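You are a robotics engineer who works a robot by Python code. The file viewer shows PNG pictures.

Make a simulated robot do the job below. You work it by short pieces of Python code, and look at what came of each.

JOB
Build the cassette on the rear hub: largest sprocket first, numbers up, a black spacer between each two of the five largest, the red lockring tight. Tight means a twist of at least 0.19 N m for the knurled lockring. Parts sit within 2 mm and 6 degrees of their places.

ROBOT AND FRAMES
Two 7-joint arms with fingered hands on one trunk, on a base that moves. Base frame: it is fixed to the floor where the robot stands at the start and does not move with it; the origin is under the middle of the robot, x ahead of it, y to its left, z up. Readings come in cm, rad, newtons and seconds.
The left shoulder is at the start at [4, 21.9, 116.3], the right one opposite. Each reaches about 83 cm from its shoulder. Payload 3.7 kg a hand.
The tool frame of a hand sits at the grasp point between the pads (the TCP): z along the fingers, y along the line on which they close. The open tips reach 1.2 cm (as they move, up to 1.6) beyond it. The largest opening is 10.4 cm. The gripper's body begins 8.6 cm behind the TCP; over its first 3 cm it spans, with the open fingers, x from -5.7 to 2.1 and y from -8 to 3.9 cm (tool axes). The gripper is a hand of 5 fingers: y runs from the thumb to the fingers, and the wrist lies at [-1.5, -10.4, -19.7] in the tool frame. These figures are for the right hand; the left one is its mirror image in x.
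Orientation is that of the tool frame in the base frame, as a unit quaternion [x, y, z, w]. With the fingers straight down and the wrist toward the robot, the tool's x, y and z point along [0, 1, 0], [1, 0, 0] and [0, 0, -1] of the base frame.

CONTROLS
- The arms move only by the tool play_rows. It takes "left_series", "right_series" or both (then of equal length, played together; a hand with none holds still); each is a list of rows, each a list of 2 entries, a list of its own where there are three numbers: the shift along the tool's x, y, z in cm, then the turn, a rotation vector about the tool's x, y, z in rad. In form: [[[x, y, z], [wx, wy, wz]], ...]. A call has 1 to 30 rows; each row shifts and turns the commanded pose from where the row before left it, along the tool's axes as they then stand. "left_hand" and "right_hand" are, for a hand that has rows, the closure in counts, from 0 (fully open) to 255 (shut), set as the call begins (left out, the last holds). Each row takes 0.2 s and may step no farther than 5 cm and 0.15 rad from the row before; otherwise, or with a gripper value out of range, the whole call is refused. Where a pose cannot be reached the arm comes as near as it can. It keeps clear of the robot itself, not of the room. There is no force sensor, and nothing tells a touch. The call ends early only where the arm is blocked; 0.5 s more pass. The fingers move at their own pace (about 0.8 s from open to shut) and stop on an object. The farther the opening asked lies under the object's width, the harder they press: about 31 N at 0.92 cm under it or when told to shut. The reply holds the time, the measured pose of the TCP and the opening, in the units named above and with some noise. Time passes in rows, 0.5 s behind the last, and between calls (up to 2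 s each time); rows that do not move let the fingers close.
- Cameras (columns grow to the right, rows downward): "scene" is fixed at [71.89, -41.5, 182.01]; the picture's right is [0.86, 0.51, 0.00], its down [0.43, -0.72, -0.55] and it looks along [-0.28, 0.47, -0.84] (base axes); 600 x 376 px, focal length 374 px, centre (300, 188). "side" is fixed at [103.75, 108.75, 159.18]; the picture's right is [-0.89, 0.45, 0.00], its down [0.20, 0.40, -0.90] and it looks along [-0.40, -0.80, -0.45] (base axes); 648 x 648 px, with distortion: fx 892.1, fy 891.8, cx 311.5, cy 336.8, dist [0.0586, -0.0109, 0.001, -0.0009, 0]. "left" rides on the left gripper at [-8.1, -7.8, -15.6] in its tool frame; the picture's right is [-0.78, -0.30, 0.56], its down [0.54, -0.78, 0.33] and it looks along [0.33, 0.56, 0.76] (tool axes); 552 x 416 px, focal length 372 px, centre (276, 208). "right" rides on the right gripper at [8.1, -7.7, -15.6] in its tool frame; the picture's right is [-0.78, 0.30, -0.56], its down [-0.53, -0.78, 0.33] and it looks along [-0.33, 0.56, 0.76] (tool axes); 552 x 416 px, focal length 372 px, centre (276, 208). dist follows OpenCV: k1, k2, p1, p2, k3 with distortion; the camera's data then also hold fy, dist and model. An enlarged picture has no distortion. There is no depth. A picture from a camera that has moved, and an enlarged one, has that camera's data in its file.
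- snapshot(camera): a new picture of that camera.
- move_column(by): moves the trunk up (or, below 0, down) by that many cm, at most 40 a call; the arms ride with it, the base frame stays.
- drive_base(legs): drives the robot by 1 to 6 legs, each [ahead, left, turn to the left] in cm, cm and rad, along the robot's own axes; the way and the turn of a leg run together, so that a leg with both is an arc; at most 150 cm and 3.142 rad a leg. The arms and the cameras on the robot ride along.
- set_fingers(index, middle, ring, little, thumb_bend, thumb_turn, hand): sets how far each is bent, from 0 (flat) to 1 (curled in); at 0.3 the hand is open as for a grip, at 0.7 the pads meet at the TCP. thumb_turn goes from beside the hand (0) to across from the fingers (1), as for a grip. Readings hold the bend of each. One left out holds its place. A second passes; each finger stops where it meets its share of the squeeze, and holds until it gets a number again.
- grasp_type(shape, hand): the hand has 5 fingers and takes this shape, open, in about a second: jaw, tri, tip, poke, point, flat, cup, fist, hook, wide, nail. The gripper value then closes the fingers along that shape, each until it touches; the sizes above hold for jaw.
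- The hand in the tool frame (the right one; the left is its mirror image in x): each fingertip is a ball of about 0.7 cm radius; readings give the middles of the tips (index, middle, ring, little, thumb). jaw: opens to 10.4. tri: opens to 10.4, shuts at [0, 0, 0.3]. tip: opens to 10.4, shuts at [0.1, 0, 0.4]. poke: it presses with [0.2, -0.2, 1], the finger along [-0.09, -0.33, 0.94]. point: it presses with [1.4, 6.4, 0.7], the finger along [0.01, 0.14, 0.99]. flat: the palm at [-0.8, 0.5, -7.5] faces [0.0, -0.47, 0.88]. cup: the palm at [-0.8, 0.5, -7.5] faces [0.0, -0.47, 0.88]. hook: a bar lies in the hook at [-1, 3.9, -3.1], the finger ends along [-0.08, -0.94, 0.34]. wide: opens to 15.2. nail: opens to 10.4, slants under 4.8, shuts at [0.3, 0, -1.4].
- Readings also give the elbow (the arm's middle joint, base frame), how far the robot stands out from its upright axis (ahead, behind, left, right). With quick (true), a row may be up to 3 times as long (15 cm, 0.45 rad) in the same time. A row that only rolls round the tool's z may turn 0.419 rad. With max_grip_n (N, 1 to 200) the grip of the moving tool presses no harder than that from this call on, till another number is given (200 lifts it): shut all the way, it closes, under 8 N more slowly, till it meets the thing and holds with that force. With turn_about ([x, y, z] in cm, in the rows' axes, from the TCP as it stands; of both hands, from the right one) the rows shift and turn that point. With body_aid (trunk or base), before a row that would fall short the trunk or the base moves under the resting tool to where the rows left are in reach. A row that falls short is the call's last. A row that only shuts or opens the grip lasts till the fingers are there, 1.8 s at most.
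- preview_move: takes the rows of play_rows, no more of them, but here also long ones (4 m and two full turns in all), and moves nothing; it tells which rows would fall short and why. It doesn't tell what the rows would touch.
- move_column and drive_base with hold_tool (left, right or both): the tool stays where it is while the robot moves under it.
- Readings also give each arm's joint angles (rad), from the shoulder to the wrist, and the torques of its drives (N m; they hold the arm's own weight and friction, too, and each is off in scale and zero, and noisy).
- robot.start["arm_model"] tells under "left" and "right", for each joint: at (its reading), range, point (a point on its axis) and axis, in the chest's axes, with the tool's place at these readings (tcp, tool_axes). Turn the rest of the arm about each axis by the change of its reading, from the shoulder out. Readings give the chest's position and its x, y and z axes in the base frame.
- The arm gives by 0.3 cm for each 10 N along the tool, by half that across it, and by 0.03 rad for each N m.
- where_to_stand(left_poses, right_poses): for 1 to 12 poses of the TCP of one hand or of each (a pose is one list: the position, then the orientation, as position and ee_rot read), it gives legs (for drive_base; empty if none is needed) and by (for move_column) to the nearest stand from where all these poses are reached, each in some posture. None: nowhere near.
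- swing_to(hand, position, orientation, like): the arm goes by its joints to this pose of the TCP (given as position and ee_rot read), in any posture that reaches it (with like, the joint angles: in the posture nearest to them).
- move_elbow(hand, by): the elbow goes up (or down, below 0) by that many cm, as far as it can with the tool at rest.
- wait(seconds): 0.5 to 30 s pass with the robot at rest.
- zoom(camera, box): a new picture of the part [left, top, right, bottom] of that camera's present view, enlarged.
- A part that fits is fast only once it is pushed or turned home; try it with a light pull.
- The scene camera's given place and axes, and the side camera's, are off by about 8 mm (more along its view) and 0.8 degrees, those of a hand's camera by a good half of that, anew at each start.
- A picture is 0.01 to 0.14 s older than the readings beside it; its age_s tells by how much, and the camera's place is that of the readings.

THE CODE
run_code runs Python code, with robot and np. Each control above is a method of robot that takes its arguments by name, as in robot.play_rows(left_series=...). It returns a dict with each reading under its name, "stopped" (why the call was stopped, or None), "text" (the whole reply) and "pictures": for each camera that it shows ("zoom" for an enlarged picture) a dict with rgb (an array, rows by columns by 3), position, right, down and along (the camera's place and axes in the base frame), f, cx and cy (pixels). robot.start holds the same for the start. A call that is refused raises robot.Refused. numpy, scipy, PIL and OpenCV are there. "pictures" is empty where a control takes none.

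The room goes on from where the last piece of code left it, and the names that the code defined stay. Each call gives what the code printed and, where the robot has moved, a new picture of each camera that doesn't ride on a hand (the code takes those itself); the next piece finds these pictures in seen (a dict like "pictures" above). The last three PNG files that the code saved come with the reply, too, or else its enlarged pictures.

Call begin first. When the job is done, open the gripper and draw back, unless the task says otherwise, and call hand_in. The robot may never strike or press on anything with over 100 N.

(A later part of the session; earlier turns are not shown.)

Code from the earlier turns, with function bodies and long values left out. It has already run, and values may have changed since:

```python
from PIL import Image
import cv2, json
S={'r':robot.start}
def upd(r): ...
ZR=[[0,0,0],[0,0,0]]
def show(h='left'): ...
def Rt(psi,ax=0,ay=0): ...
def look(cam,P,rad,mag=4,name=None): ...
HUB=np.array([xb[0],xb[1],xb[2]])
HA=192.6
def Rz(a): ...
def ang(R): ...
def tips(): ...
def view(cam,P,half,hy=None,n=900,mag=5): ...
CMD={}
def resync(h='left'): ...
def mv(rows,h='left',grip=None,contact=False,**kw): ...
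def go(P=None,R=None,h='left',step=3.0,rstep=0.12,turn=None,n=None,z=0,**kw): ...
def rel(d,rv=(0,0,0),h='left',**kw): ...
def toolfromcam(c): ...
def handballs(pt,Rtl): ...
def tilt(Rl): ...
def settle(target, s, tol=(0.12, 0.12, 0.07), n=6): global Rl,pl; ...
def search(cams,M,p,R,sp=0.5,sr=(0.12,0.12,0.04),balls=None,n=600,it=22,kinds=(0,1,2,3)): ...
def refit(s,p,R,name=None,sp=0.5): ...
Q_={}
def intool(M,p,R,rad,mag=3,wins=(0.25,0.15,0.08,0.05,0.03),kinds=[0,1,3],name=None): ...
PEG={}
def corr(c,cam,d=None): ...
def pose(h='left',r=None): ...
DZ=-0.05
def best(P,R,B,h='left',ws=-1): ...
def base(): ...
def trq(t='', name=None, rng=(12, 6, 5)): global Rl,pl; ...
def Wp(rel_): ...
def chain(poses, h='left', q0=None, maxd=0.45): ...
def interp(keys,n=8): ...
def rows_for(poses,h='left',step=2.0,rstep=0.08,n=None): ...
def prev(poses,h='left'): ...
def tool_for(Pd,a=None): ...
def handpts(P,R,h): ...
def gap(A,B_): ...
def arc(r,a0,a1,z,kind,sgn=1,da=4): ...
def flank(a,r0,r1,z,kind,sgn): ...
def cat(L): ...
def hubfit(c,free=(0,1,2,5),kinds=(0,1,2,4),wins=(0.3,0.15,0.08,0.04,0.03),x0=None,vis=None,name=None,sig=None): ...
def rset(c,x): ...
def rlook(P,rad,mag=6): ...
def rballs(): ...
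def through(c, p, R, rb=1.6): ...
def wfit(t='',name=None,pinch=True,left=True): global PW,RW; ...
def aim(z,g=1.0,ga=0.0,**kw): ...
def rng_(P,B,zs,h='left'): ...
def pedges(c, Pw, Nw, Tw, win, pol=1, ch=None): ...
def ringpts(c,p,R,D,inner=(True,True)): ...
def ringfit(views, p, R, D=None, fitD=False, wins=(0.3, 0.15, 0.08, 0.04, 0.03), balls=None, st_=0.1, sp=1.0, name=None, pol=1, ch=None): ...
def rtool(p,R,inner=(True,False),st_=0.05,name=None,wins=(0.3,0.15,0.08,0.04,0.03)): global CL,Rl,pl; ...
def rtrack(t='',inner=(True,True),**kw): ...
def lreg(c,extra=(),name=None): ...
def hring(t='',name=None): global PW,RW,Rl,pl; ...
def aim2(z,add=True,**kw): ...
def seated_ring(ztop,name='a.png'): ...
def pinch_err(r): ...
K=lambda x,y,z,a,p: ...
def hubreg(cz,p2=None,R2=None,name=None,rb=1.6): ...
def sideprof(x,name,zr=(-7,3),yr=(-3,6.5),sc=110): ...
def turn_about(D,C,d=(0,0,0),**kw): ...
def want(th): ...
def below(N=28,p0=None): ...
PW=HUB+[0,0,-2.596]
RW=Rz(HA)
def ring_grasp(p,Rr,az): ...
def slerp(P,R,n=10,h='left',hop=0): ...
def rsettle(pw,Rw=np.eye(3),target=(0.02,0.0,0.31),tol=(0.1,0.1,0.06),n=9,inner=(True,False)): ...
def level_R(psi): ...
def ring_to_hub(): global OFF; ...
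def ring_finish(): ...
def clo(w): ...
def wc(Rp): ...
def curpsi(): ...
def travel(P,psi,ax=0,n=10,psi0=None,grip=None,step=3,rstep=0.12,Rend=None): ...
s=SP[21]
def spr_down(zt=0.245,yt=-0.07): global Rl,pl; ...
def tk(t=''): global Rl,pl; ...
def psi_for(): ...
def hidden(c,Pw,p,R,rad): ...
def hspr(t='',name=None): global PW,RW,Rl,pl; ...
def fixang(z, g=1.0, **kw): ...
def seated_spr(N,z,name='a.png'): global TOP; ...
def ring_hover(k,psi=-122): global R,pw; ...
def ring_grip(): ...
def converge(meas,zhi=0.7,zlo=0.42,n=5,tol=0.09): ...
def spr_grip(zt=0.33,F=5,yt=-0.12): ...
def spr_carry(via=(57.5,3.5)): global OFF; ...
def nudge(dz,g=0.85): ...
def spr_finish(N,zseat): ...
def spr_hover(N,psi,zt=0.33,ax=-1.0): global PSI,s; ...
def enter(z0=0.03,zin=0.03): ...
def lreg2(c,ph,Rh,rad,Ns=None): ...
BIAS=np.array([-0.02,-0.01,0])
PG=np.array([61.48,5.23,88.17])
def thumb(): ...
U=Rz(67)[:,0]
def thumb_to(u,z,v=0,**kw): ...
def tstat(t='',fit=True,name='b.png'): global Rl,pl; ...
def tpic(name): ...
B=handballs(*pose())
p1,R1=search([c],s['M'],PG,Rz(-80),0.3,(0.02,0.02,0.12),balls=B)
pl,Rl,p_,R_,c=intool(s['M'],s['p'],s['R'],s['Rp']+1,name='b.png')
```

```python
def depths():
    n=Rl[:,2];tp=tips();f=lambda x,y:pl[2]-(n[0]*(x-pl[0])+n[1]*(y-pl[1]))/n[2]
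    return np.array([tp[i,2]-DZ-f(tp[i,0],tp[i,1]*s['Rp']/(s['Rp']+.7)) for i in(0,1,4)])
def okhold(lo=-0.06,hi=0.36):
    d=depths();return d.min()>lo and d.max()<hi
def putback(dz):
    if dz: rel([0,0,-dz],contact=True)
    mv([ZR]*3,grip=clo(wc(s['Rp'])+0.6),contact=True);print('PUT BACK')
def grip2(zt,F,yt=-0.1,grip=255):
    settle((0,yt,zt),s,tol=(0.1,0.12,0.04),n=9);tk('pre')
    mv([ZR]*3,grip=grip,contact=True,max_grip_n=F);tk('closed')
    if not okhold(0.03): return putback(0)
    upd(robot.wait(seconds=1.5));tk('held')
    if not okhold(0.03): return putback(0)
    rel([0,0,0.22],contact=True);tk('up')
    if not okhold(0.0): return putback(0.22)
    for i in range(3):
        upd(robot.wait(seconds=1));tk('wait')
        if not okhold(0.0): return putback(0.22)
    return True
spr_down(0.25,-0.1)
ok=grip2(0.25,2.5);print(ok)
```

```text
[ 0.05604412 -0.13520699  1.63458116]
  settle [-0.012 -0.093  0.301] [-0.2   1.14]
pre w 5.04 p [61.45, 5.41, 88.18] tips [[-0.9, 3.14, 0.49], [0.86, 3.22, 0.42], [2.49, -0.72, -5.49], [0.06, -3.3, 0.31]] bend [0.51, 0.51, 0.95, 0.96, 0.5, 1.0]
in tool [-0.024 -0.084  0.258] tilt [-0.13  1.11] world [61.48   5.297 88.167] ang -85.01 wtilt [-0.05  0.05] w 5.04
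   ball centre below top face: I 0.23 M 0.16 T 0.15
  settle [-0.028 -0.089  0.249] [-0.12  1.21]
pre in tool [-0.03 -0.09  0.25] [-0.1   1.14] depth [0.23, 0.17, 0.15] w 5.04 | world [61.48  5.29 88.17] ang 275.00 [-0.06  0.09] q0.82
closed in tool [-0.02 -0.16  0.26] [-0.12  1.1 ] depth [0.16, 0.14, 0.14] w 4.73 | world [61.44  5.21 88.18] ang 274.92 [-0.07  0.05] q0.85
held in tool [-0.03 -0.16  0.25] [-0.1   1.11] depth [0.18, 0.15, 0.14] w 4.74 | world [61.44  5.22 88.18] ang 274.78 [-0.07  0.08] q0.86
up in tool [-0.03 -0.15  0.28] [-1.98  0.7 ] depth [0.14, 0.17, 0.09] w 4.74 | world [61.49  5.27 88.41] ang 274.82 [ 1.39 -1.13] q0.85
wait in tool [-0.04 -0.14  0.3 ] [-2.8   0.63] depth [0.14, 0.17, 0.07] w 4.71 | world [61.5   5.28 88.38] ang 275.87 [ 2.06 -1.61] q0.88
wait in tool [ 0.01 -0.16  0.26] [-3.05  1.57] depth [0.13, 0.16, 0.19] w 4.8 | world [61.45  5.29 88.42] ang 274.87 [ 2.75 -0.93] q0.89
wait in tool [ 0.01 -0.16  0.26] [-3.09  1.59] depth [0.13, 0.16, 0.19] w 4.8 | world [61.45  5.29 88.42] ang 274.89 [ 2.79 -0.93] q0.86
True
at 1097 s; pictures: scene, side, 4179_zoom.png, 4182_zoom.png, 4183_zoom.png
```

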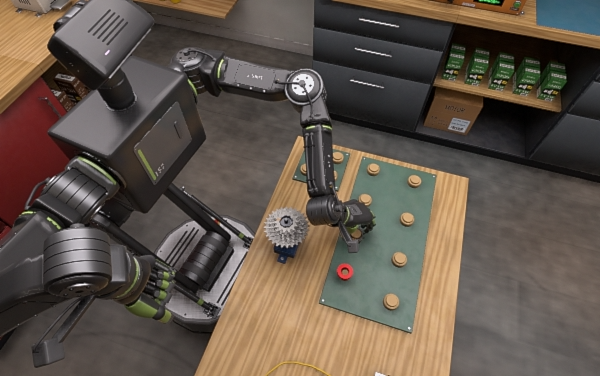

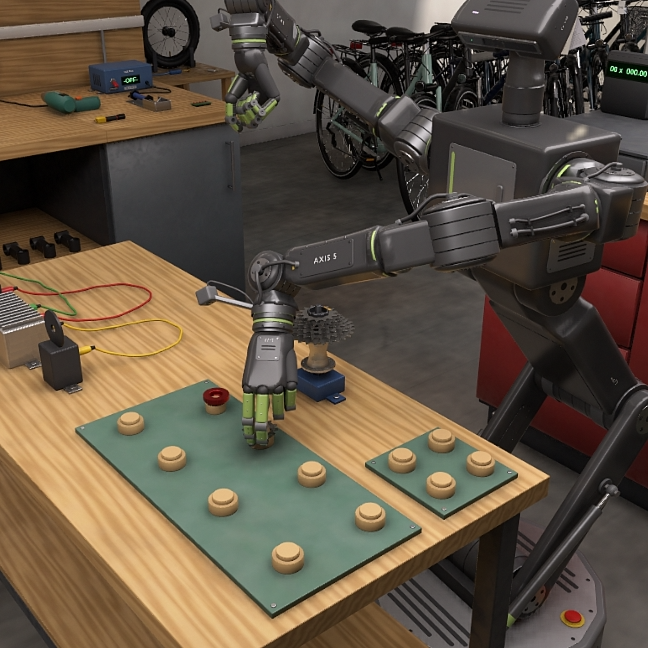

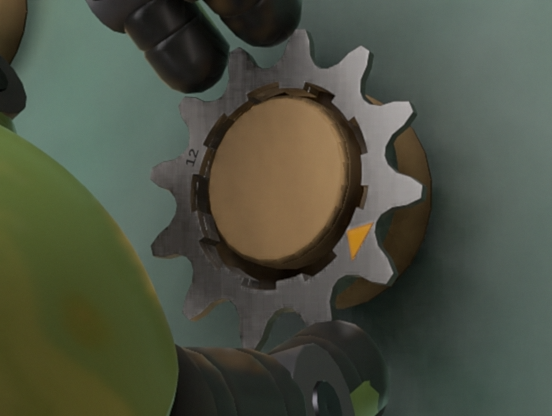

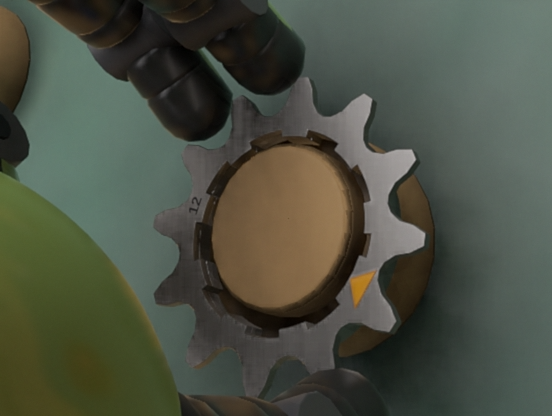

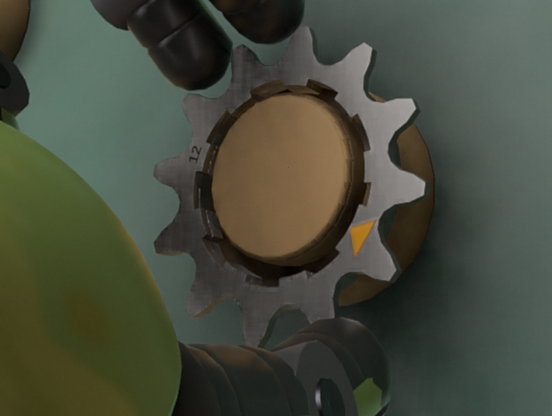

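```python
tk('start');assert okhold(0.0)
spr_carry((59,4.5))
fixang(1.25);hspr('f')
aim2(0.8,step=0.3);hspr('0.8','a.png')
```

```text
start in tool [ 0.01 -0.16  0.26] [-3.07  1.6 ] depth [0.13, 0.16, 0.19] w 4.8 | world [61.45  5.28 88.42] ang 274.89 [ 2.77 -0.92] q0.84
lift in tool [ 0.03 -0.15  0.3 ] [-3.34  1.49] depth [0.1, 0.14, 0.15] w 4.78 | world [61.44  5.38 91.74] ang 274.89 [ 2.92 -1.23] q0.90
carried in tool [ 0.07 -0.13  0.37] [2.12 0.63] depth [-0.01, 0.02, 0.04] w 4.78 | world [59.01  4.65 92.75] ang 191.83 [1.25 5.64] q0.96
over in tool [-0.02 -0.14  0.3 ] [1.21 1.85] depth [0.13, 0.04, 0.09] w 4.79 | world [ 46.41  -6.26 103.02] ang 193.92 [ 0.82 -1.11] q0.93
left p [ 46.44  -6.18 103.17] yaw -21.78 z [ 0.0253  0.0268 -0.9993] w 4.79 q [ 2.15  0.42 -1.96  2.1   1.29 -0.99  1.34] elb [ 30.  26. 132.]
1.7 tool [ 0.02 -0.14  0.32] [1.22 1.74] [0.11, 0.03, 0.06] | L [0.22 0.04 1.74] S [0.32 0.16 1.7 ] | REL [0.279 0.066 1.652] [ 0.21 -0.08] dang -0.27 (l -0.32 s -0.22) q 0.96 0.50 [([-0.06, -0.14, 0.05], 0.95, np.float64(-0.1)), ([-0.02, -0.1, -0.04], 0.92, np.float64(0.1)), ([0.0, -0.11, -0.09], 0.91, np.float64(0.0))]
f tool [ 0.01 -0.14  0.31] [1.29 1.74] [0.12, 0.04, 0.15] | L [-0.08 -0.04  1.28] S [0.01 0.06 1.23] | REL [-0.022 -0.013  1.198] [-0.36  0.19] dang -0.25 (l -0.34 s -0.16) q 0.95 0.56 [([0.05, -0.1, 0.12], 0.92, np.float64(-0.0)), ([0.09, -0.06, 0.04], 0.91, np.float64(0.1)), ([0.09, -0.07, 0.03], 0.95, np.float64(0.0))]
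0.8 tool [-0.03 -0.15  0.3 ] [-1.08  1.11] [0.14, 0.12, 0.14] | L [-0.12 -0.08  0.85] S [-0.03  0.02  0.8 ] | REL [-0.062 -0.051  0.766] [-1.89 -1.83] dang 0.45 (l 0.37 s 0.54) q 0.92 0.62 [([-0.07, -0.06, 0.29], 0.93, np.float64(-0.1)), ([-0.02, -0.01, 0.18], 0.88, np.float64(0.0)), ([0.01, -0.01, 0.11], 0.92, np.float64(-0.0))]
at 1110 s; pictures: scene, side, a.png
```

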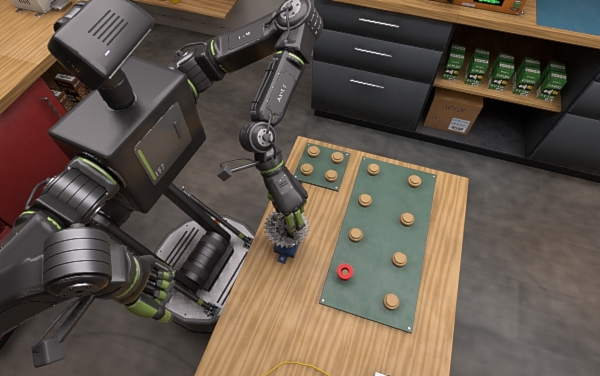

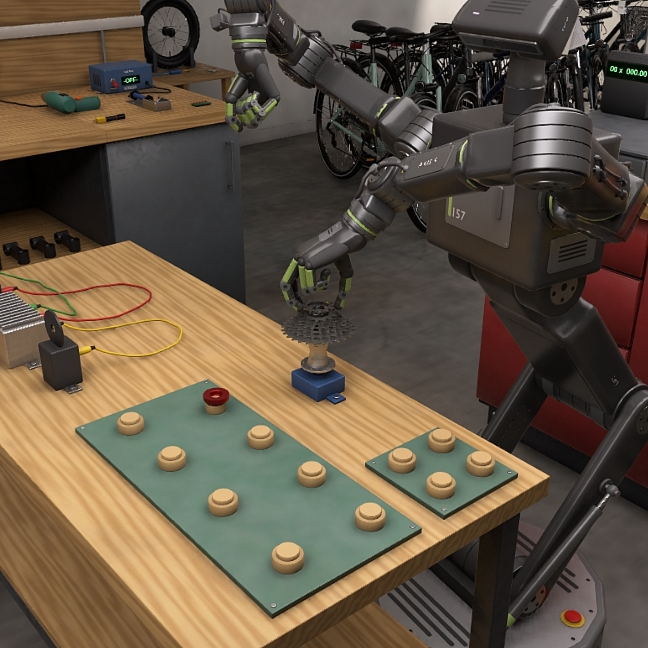

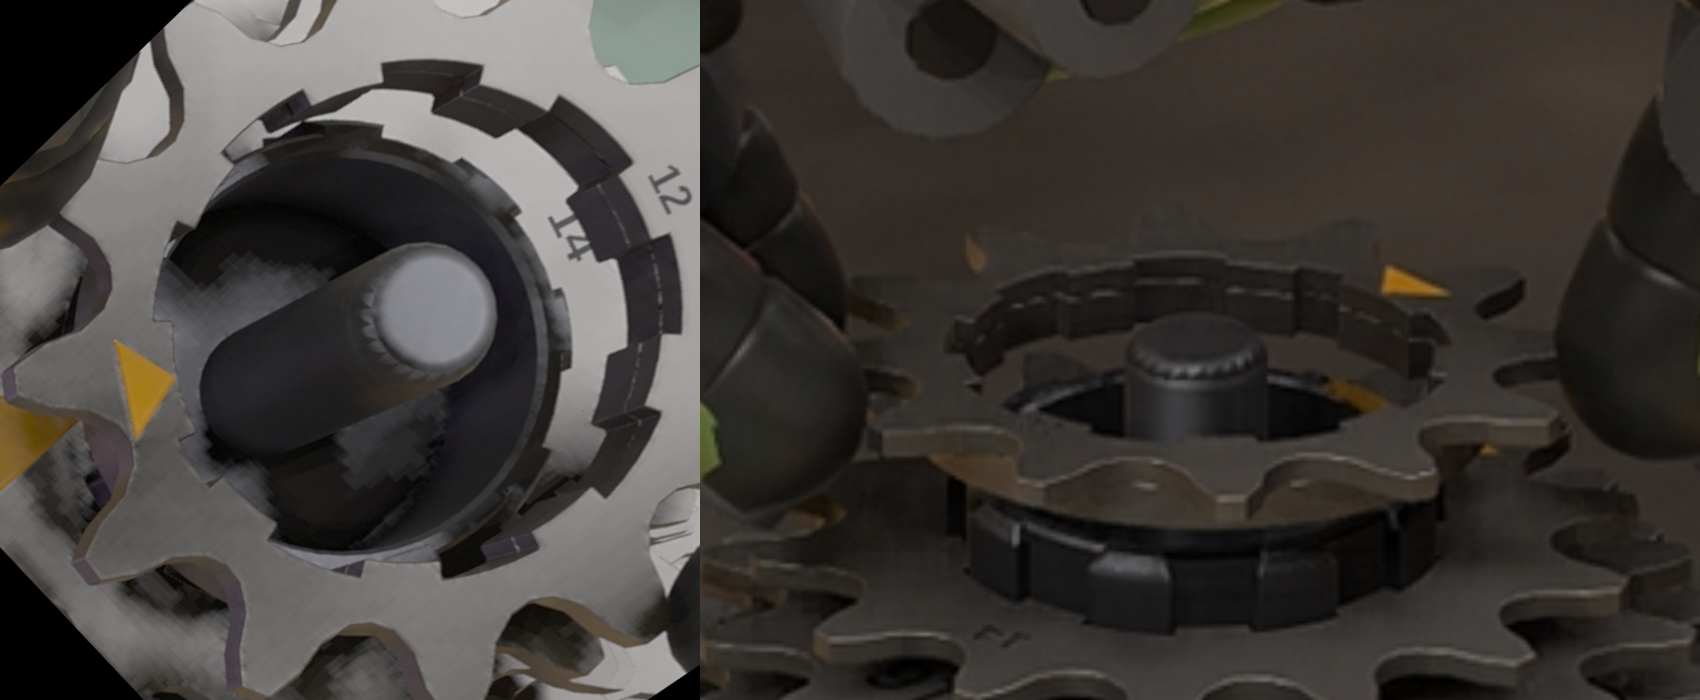

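```python
hspr('m')
fixang(0.6,g=0.6);hspr('f')
aim2(0.33,step=0.15);hspr('e0','a.png')
```

```text
m tool [-0.03 -0.15  0.3 ] [-1.07  1.09] [0.13, 0.12, 0.14] | L [-0.12 -0.08  0.84] S [-0.03  0.01  0.8 ] | REL [-0.061 -0.051  0.765] [-1.9  -1.82] dang 0.45 (l 0.36 s 0.54) q 0.94 0.64 [([-0.07, -0.06, 0.29], 0.91, np.float64(-0.1)), ([-0.01, -0.01, 0.17], 0.89, np.float64(0.0)), ([-0.0, -0.02, 0.14], 0.88, np.float64(-0.1))]
f tool [-0.04 -0.16  0.26] [-1.18  1.31] [0.16, 0.15, 0.18] | L [-0.17 -0.06  0.72] S [-0.06  0.04  0.63] | REL [-0.086 -0.024  0.598] [-0.57 -0.81] dang 0.49 (l 0.49 s 0.49) q 0.95 0.62 [([0.02, -0.09, 0.08], 0.89, np.float64(-0.1)), ([0.06, -0.05, 0.0], 0.9, np.float64(0.1)), ([0.07, -0.06, -0.04], 0.84, np.float64(-0.0))]
e0 tool [-0.04 -0.17  0.24] [-2.09  1.56] [0.16, 0.17, 0.21] | L [-0.16 -0.13  0.52] S [-0.05 -0.03  0.43] | REL [-0.079 -0.09   0.399] [-0.7  -1.72] dang 0.53 (l 0.53 s 0.54) q 0.94 0.52 [([0.0, 0.03, 0.14], 0.93, np.float64(-0.1)), ([0.05, 0.07, 0.04], 0.9, np.float64(0.0)), ([0.06, 0.06, -0.0], 0.8, np.float64(-0.0))]
at 1111 s; pictures: scene, side, a.png
```

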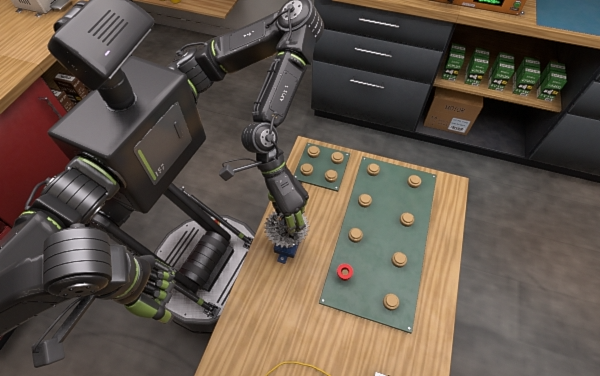

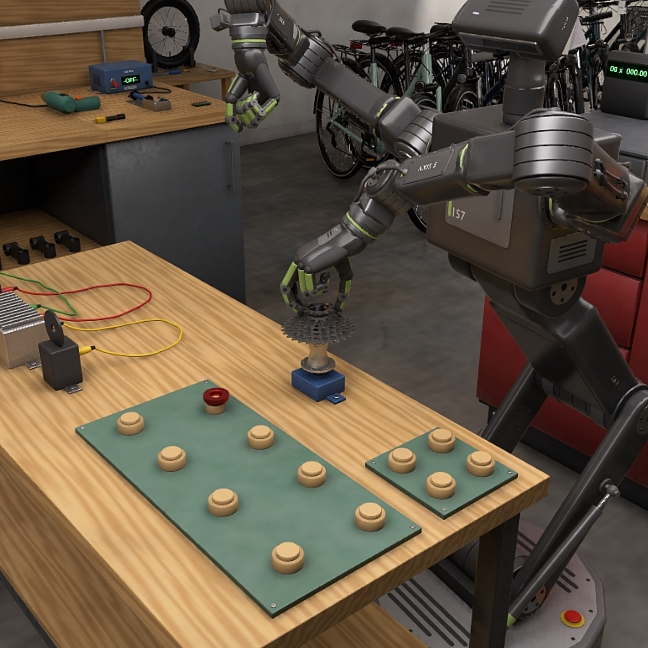

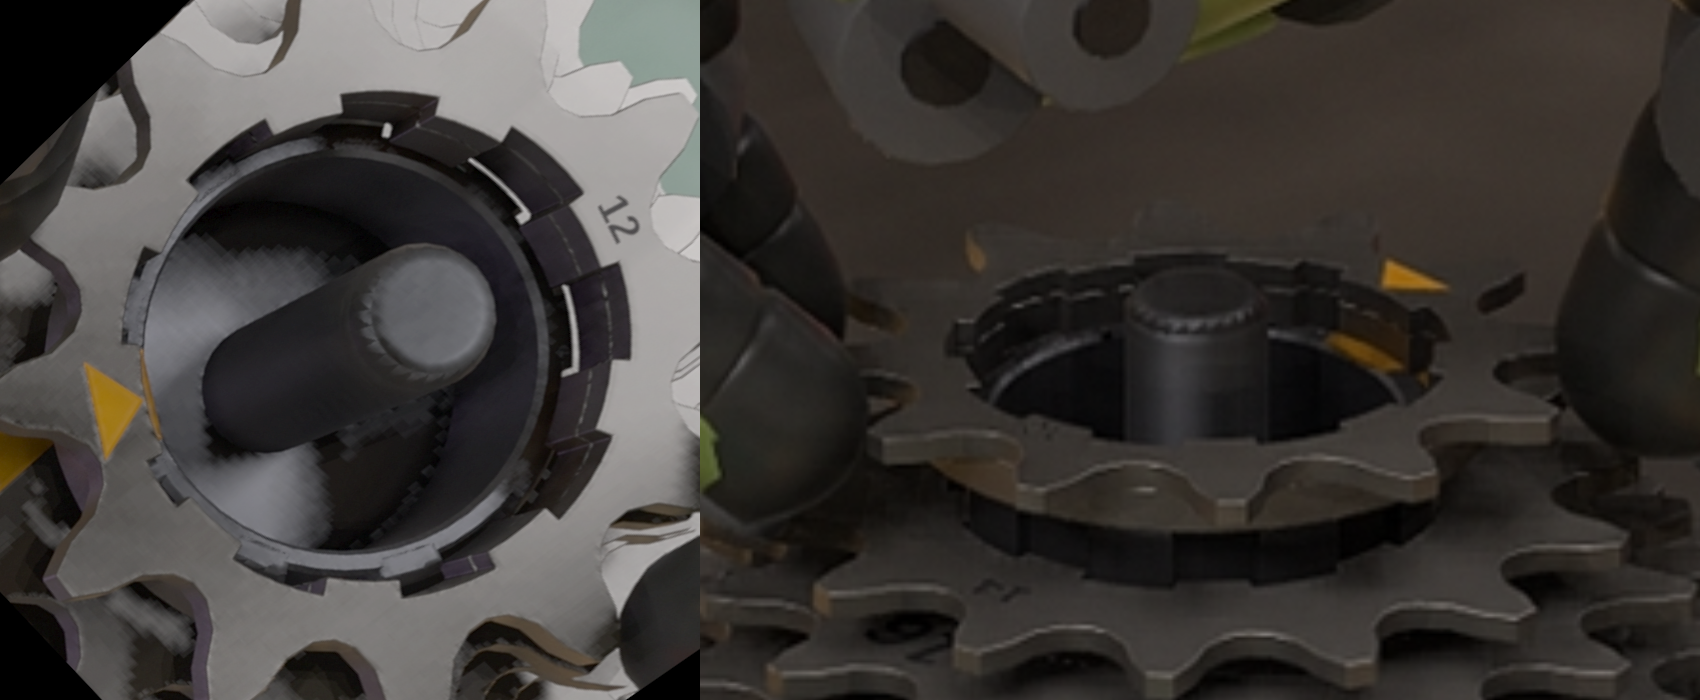

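```python
for i in range(3):
    e=np.hypot(*(PW-HUB-BIAS)[:2])
    if e<0.05 and PW[2]-HUB[2]<0.3: break
    if np.abs(tilt(RW)).max()>3.8 or abs(ang(RW)%360-HA)>1.5: break
    nudge(-0.05 if e>0.07 else -0.11,1.0);hspr('n%d'%i)
hspr('now','a.png')
```

```text
n0 tool [-0.04 -0.17  0.27] [-2.12  1.21] [0.15, 0.16, 0.17] | L [-0.13 -0.05  0.37] S [-0.02  0.05  0.25] | REL [-0.041 -0.008  0.225] [-1.03 -1.69] dang 0.58 (l 0.59 s 0.58) q 0.94 0.45 [([0.03, -0.01, 0.2], 0.91, np.float64(-0.2)), ([0.07, 0.03, 0.11], 0.92, np.float64(-0.0)), ([0.08, 0.02, 0.07], 0.94, np.float64(-0.1))]
now tool [-0.03 -0.16  0.28] [-2.07  1.13] [0.14, 0.15, 0.16] | L [-0.12 -0.05  0.34] S [-0.01  0.05  0.25] | REL [-0.041 -0.012  0.224] [-1.09 -1.62] dang 0.60 (l 0.59 s 0.62) q 0.92 0.46 [([0.05, -0.01, 0.16], 0.92, np.float64(-0.1)), ([0.09, 0.03, 0.08], 0.95, np.float64(0.0)), ([0.08, 0.02, 0.07], 0.96, np.float64(-0.1))]
at 1113 s; pictures: scene, side, a.png
```

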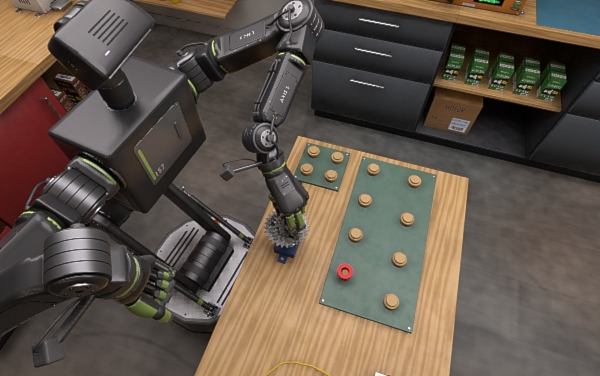

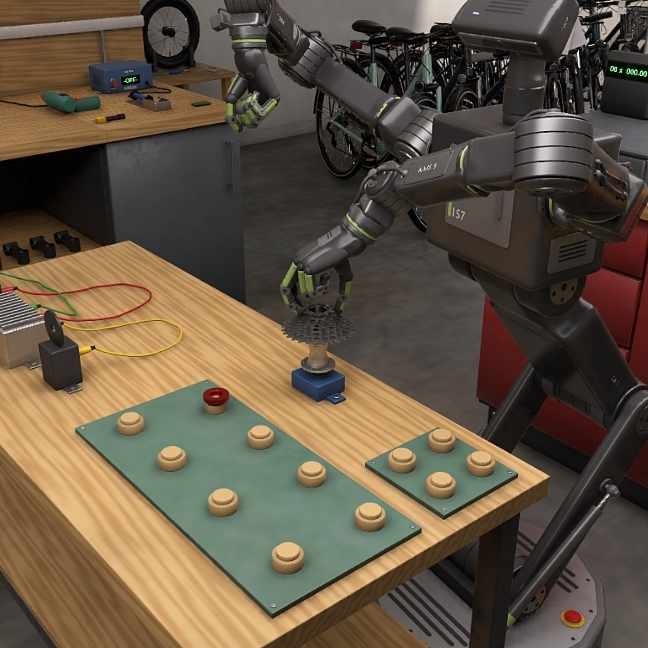

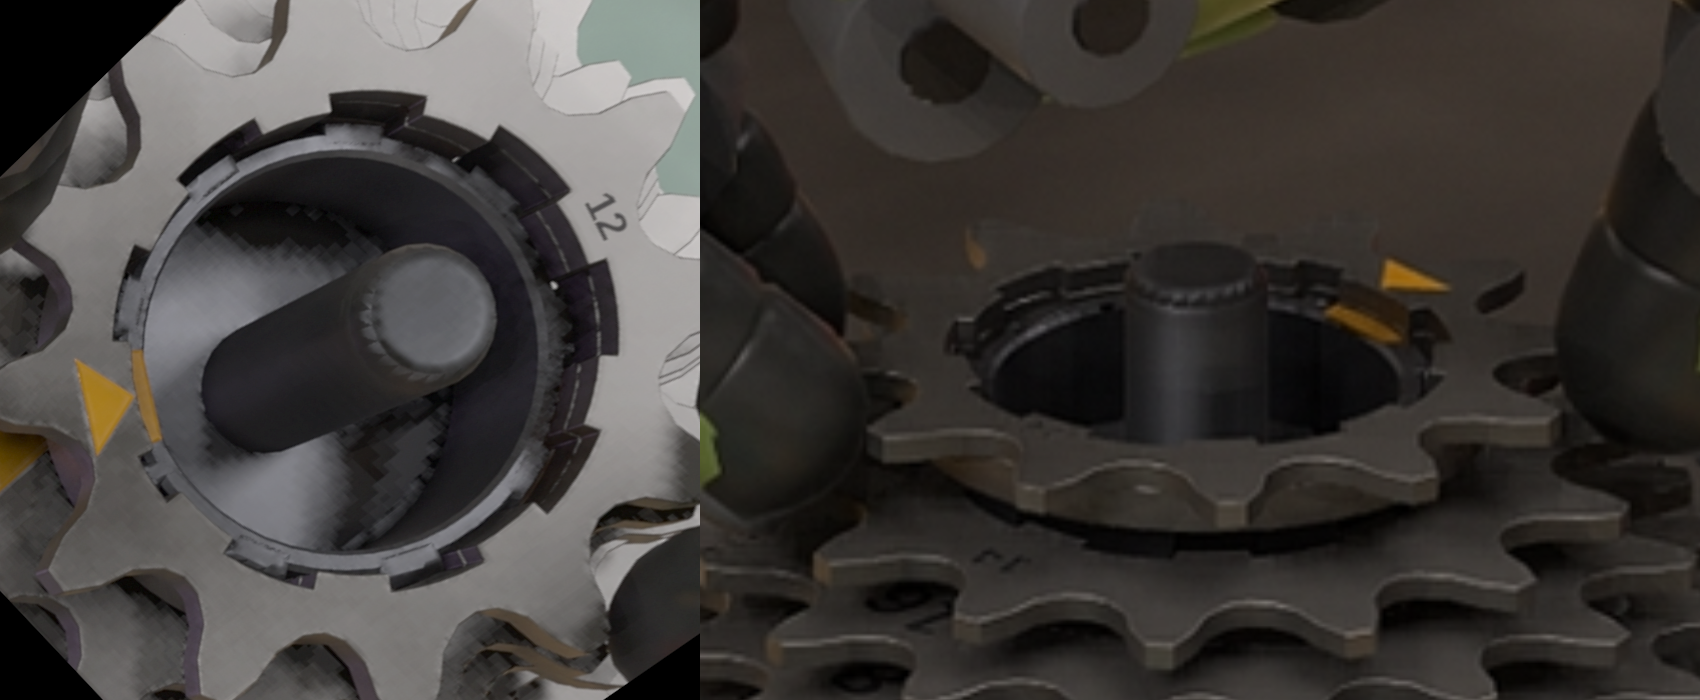

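```python
mv([ZR]*3,grip=clo(wc(s['Rp'])+1.2),contact=True);rel([0,0,6],step=1.2)
seated_spr(12,-0.096)
Image.fromarray(look('left',HUB,4.5,4)['rgb']).save('b.png')
```

```text
seated 12 side [-0.025 -0.007 -0.048] [0.16 0.49] -0.05 q0.70 | left tilt [0.18 0.4 ] -0.07 q0.92
at 1115 s; pictures: scene, side, a.png, b.png
```

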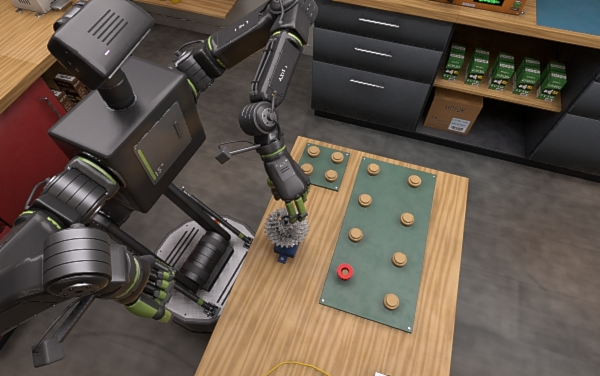

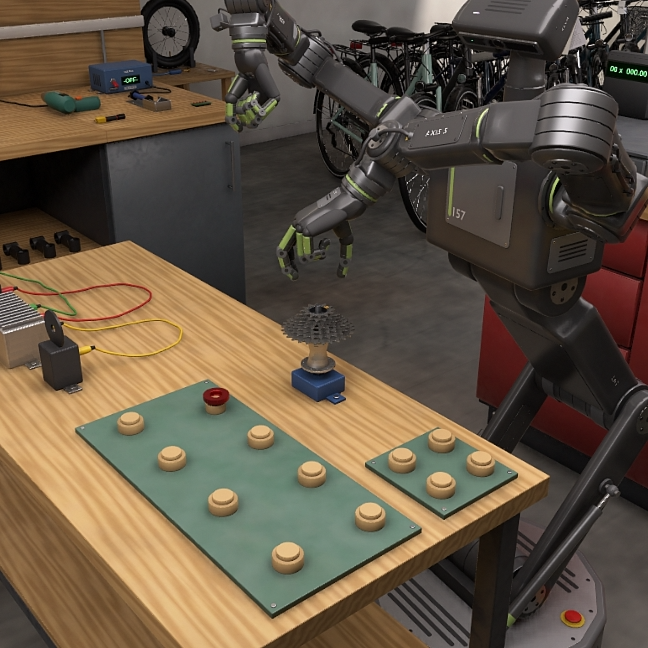

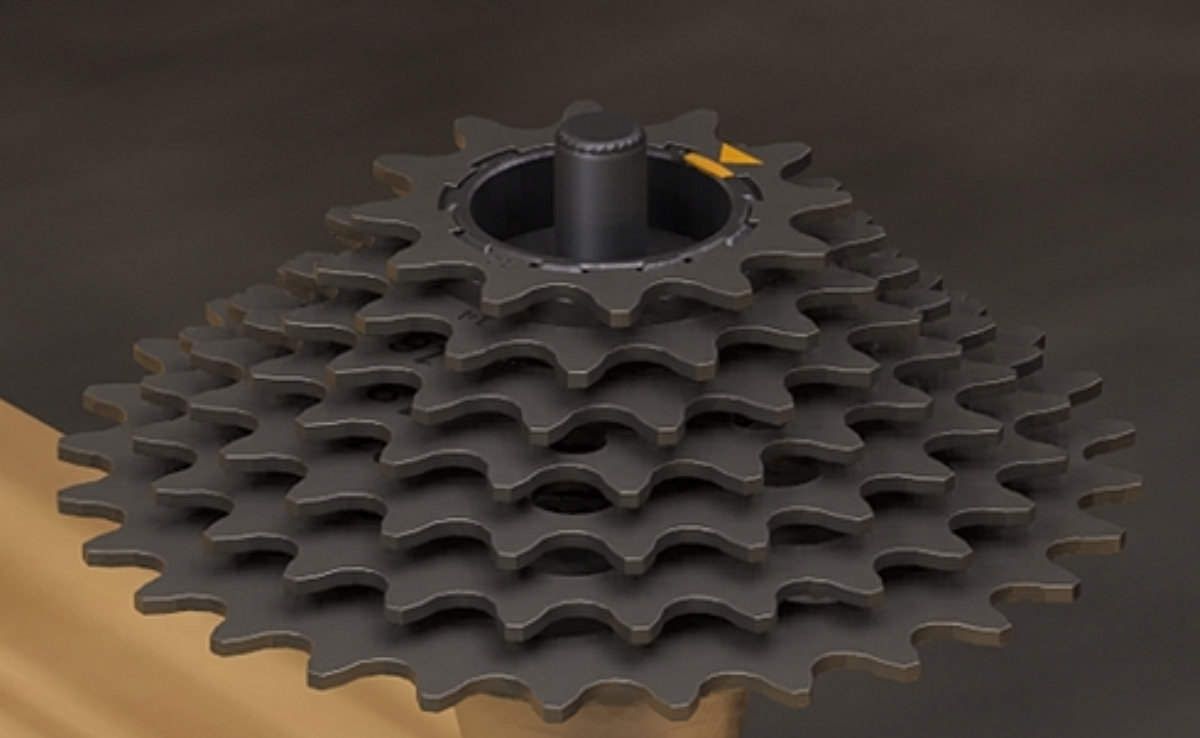

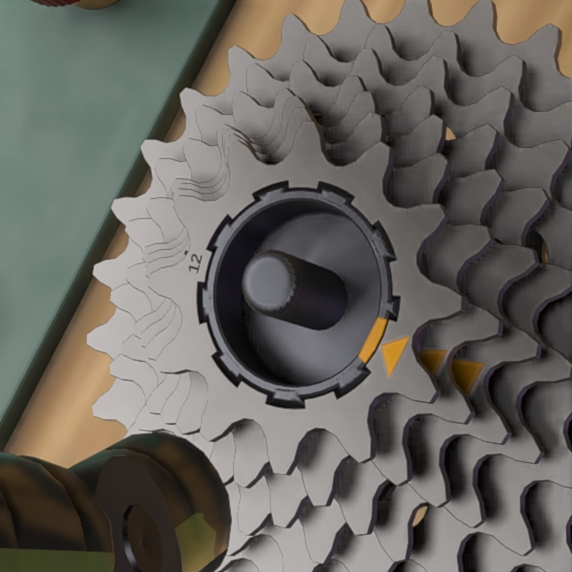

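```python
LP=PEG['lock'].copy()
B0=(*base()[:3],116) if len(base())==3 else base();print(B0)
for psi in(-90,-60,-30,0,20,40,60): print(psi,best(LP,Rt(psi),B0))
```

```text
(np.float64(4.28), np.float64(-10.11), np.float64(0.095), 116)
-90 (0.4, array([ 1.45,  0.  , -1.59,  0.47,  2.16, -1.25, -1.34]), array([ 38.,  13., 112.]))
-60 (0.65, array([ 1.41,  0.25, -1.53,  1.03,  1.71, -0.9 , -0.46]), array([ 36.,  21., 111.]))
-30 (0.69, array([ 1.44,  0.29, -1.61,  1.28,  1.18, -0.88,  0.5 ]), array([ 36.,  22., 112.]))
0 (0.6, array([ 1.41,  0.2 , -1.57,  1.32,  0.84, -1.19,  1.16]), array([ 37.,  19., 111.]))
20 (0.49, array([ 1.43,  0.09, -1.61,  1.23,  0.81, -1.39,  1.49]), array([ 37.,  16., 112.]))
40 (0.36, array([ 1.41, -0.04, -1.56,  1.05,  0.78, -1.59,  1.71]), array([ 38.,  12., 111.]))
60 (0.2, array([ 1.42, -0.2 , -1.58,  0.76,  0.85, -1.7 ,  1.91]), array([ 37.,   6., 112.]))
at 1115 s; pictures: none, as the robot has not moved
```

```python
Image.fromarray(view('side',LP+[0,0,-1],3.5,2.8,1100,6)['rgb']).save('a.png')
Image.fromarray(cv2.resize(look('scene',LP,3.5,6)['rgb'],(700,700),interpolation=cv2.INTER_CUBIC)).save('b.png')
```

```text
at 1115 s; pictures: a.png, b.png
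```

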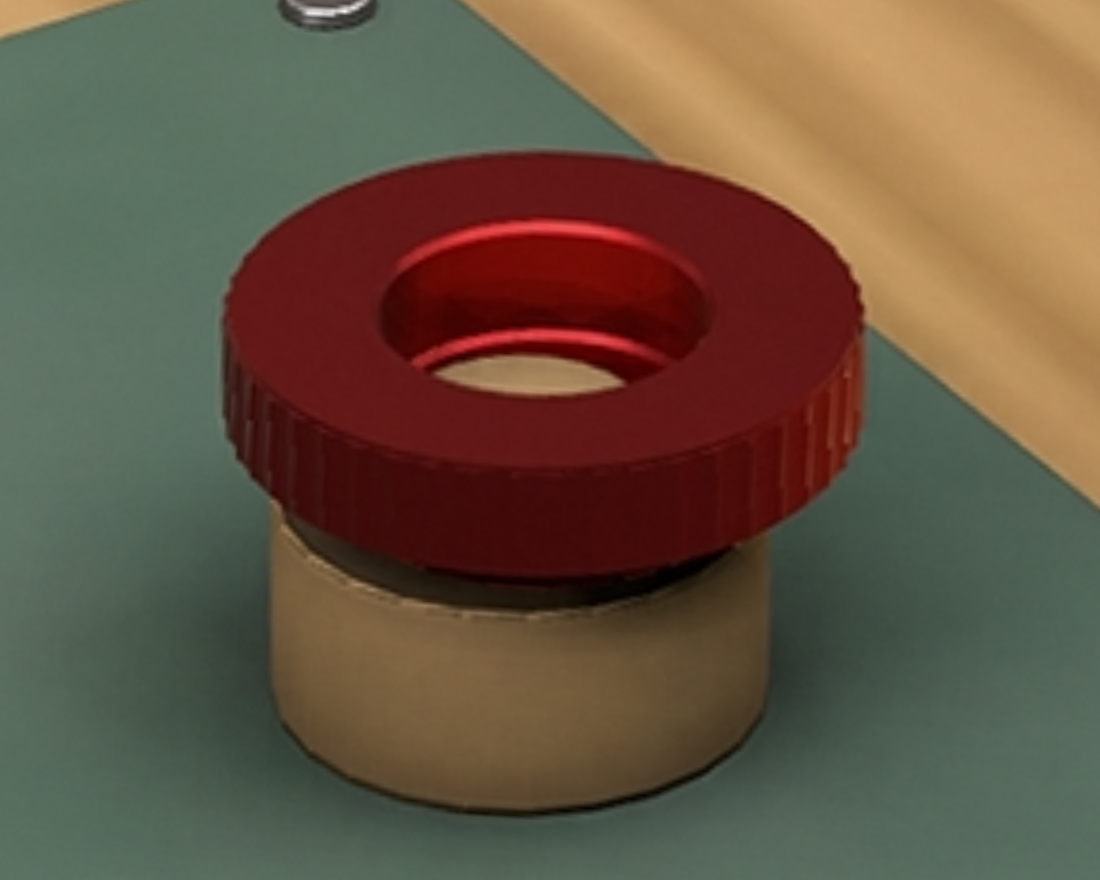

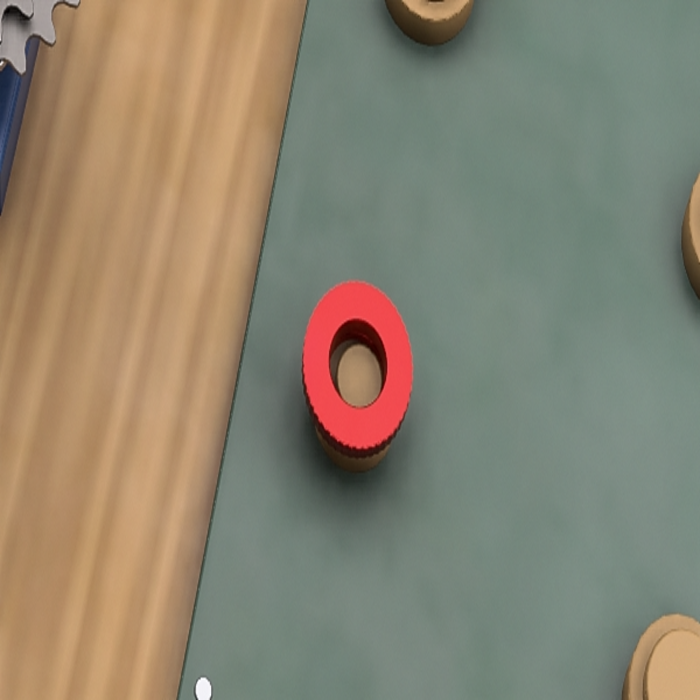

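```python
resync('left')
travel([LP[0],LP[1],106],20,-1,grip=clo(5.6))
go(LP+[0,0,4.5],Rt(20,-1),step=2.5);show()
RED=[-1,0.5,0.5]
c=look('left',LP,3.2,4);cs=look('side',LP,3.2,6);B=handballs(*pose())
LD=np.array([2.03,1.03,0.8])
p,R,D,sh,q=ringfit([(c,0.15,(True,False)),(cs,0,(True,False))],LP,np.eye(3),D=LD,fitD=True,balls=B,ch=RED,name='a.png',wins=(0.4,0.3,0.15,0.08,0.04,0.03));print(p,tilt(R),D,sh,q)
Image.fromarray(look('left',LP,2.6,6)['rgb']).save('b.png')
```

```text
left p [63.97 -6.04 93.65] yaw 20.11 z [ 0.0152  0.0113 -0.9998] w 5.53 q [ 1.8   0.04 -2.04  1.28  1.23 -1.17  1.65] elb [ 37.  14. 123.]
[63.98244516 -6.22537227 88.98416037] [0.07 0.14] [2.01652677 1.06553262 0.76367431] [[-2.54549302e-02 -1.56007602e-02  5.98490376e-02]
 [ 1.17046052e-08  6.90343006e-09 -2.70491189e-08]] [0.91, 0.72]
at 1120 s; pictures: scene, side, a.png, b.png
```

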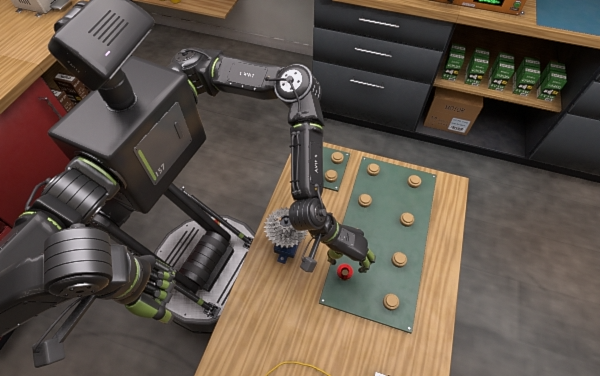

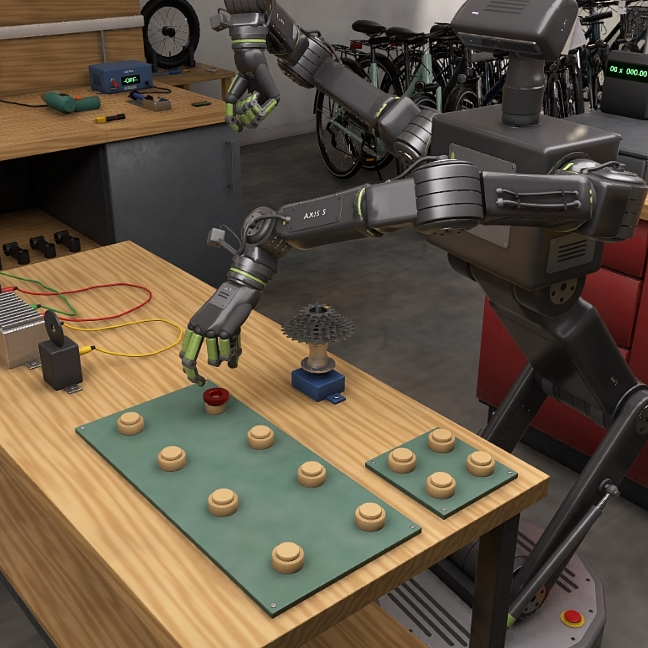

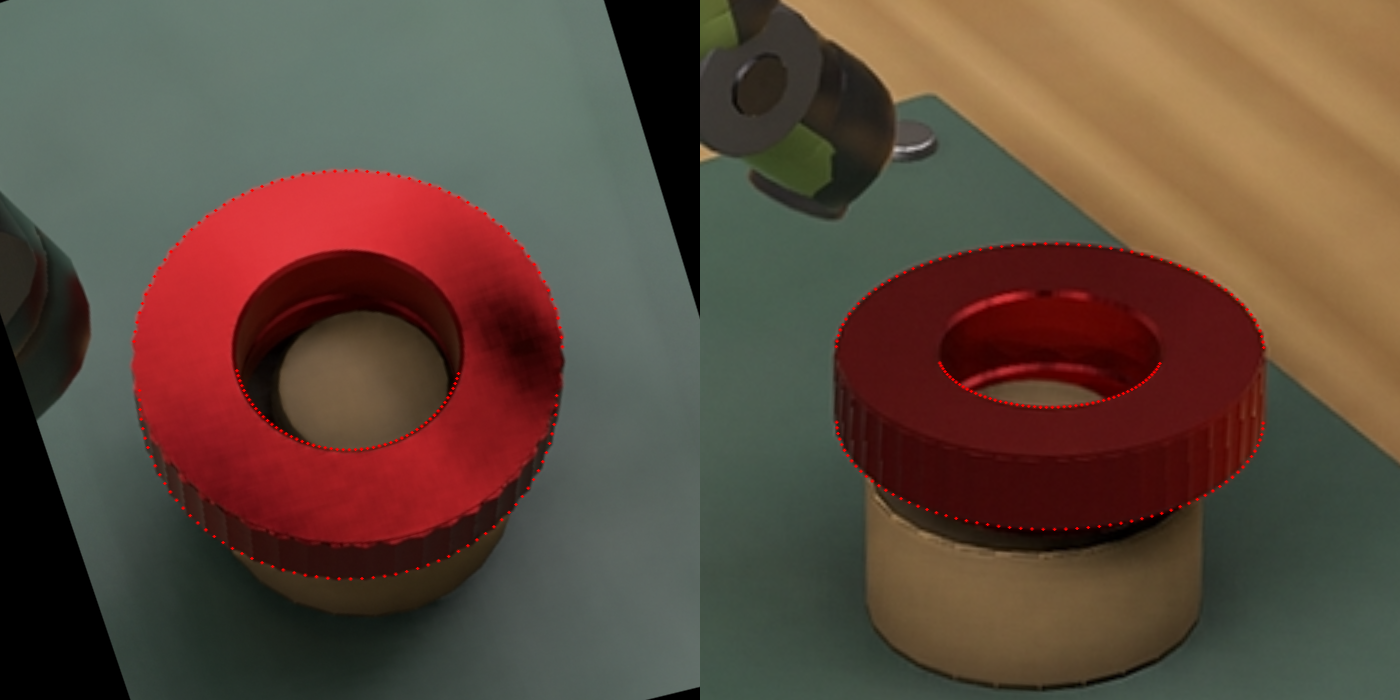

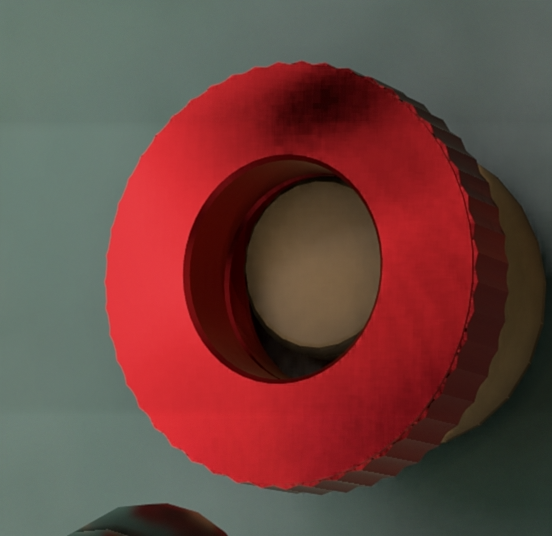

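```python
LD=np.array([2.02,1.065,0.77]);LP=p.copy();s=dict(Rp=2.02,p=p.copy(),R=np.eye(3))
def ltool(p,R,st_=0.05,name=None,wins=(0.3,0.15,0.08,0.04,0.03),inner=(True,False)):
    global pl,Rl,CL
    c=look('left',p,2.9,4);pt,Rtl=toolfromcam(c);B=handballs(pt,Rtl);CL=c
    p2,R2,_,_,q=ringfit([(c,0,inner)],p,R,D=LD,balls=B,st_=st_,name=name,wins=wins,ch=RED)
    pl,Rl=Rtl.T@(p2-pt),Rtl.T@R2;return p2,R2,q[0]
def lk(t='',name=None,**kw):
    pt,Rtl=pose();p_,R_,q=ltool(pt+Rtl@pl,Rtl@Rl,name=name,**kw)
    print(t,'tool',pl.round(2),tilt(Rl),'depth',depths().round(2),'w',S['r']['left_width'],'| world',p_.round(2),tilt(R_),'q',q);return p_,R_
def lsettle(P,target,tol=(0.1,0.1,0.06),n=8):
    for i in range(n):
        p_,R_,q=ltool(P,np.eye(3),st_=0.01);e=pl-np.array(target);print('  settle',pl.round(3),tilt(Rl),q)
        if (np.abs(e)<tol).all() or i==n-1: break
        d=CMD['left'][1]@e*0.7
        if np.linalg.norm(d)<0.15: rel([0,0,0.25],contact=True);rel(d-[0,0,0.25],contact=True)
        else: rel(d,contact=True)
print(wc(2.02))
go(LP+[0,0,1.7],None,step=1.5,grip=clo(wc(2.02)+1.3));ltool(LP,np.eye(3),st_=0.01);print(pl)
rel(CMD['left'][1]@(pl-[0,-0.1,0.1]),step=0.5,contact=True)
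lsettle(LP,(0,-0.12,0.08))
mv([ZR]*2,grip=clo(wc(2.02)+0.5),contact=True);lk('pre')
mv([ZR]*3,grip=255,contact=True,max_grip_n=4);lk('closed')
upd(robot.wait(seconds=1));lk('held')
rel([0,0,0.25],contact=True);lk('up');upd(robot.wait(seconds=1.5));lk('wait',name='b.png')
Image.fromarray(view('side',LP,4,3,1000,6)['rgb']).save('a.png')
```

```text
3.7167878759258617
[ 0.1262831  -0.02522463  1.7557192 ]
  settle [-0.092 -0.262  0.138] [0.32 0.53] 0.93
  settle [-0.003 -0.163  0.15 ] [0.15 0.6 ] 0.91
  settle [-0.112 -0.055  0.014] [0.18 0.62] 0.88
  settle [-0.109 -0.144  0.054] [0.19 0.6 ] 0.87
  settle [ 0.04  -0.083  0.008] [0.27 0.63] 0.91
  settle [ 0.054 -0.189  0.132] [0.29 0.57] 0.93
pre tool [0.01 0.11 0.07] [ 0.39 -0.1 ] depth [0.39 0.36 0.26] w 4.23 | world [64.21 -6.01 88.83] [-0.93 -0.25] q 0.89
closed tool [0.05 0.03 0.07] [ 0.34 -0.22] depth [0.41 0.35 0.31] w 3.52 | world [64.13 -6.   88.83] [-1.03 -0.34] q 0.87
held tool [0.02 0.03 0.07] [ 0.1  -0.05] depth [0.41 0.35 0.32] w 3.46 | world [64.14 -6.02 88.85] [-0.8  -0.51] q 0.97
up tool [-0.02  0.02  0.05] [-0.6   0.11] depth [0.41 0.38 0.35] w 3.47 | world [64.13 -6.08 89.05] [-0.38 -1.08] q 0.9
wait tool [-0.01  0.03  0.06] [-0.66  0.03] depth [0.39 0.37 0.33] w 3.47 | world [64.14 -6.08 89.03] [-0.43 -1.18] q 0.92
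at 1133 s; pictures: scene, side, b.png, a.png
```

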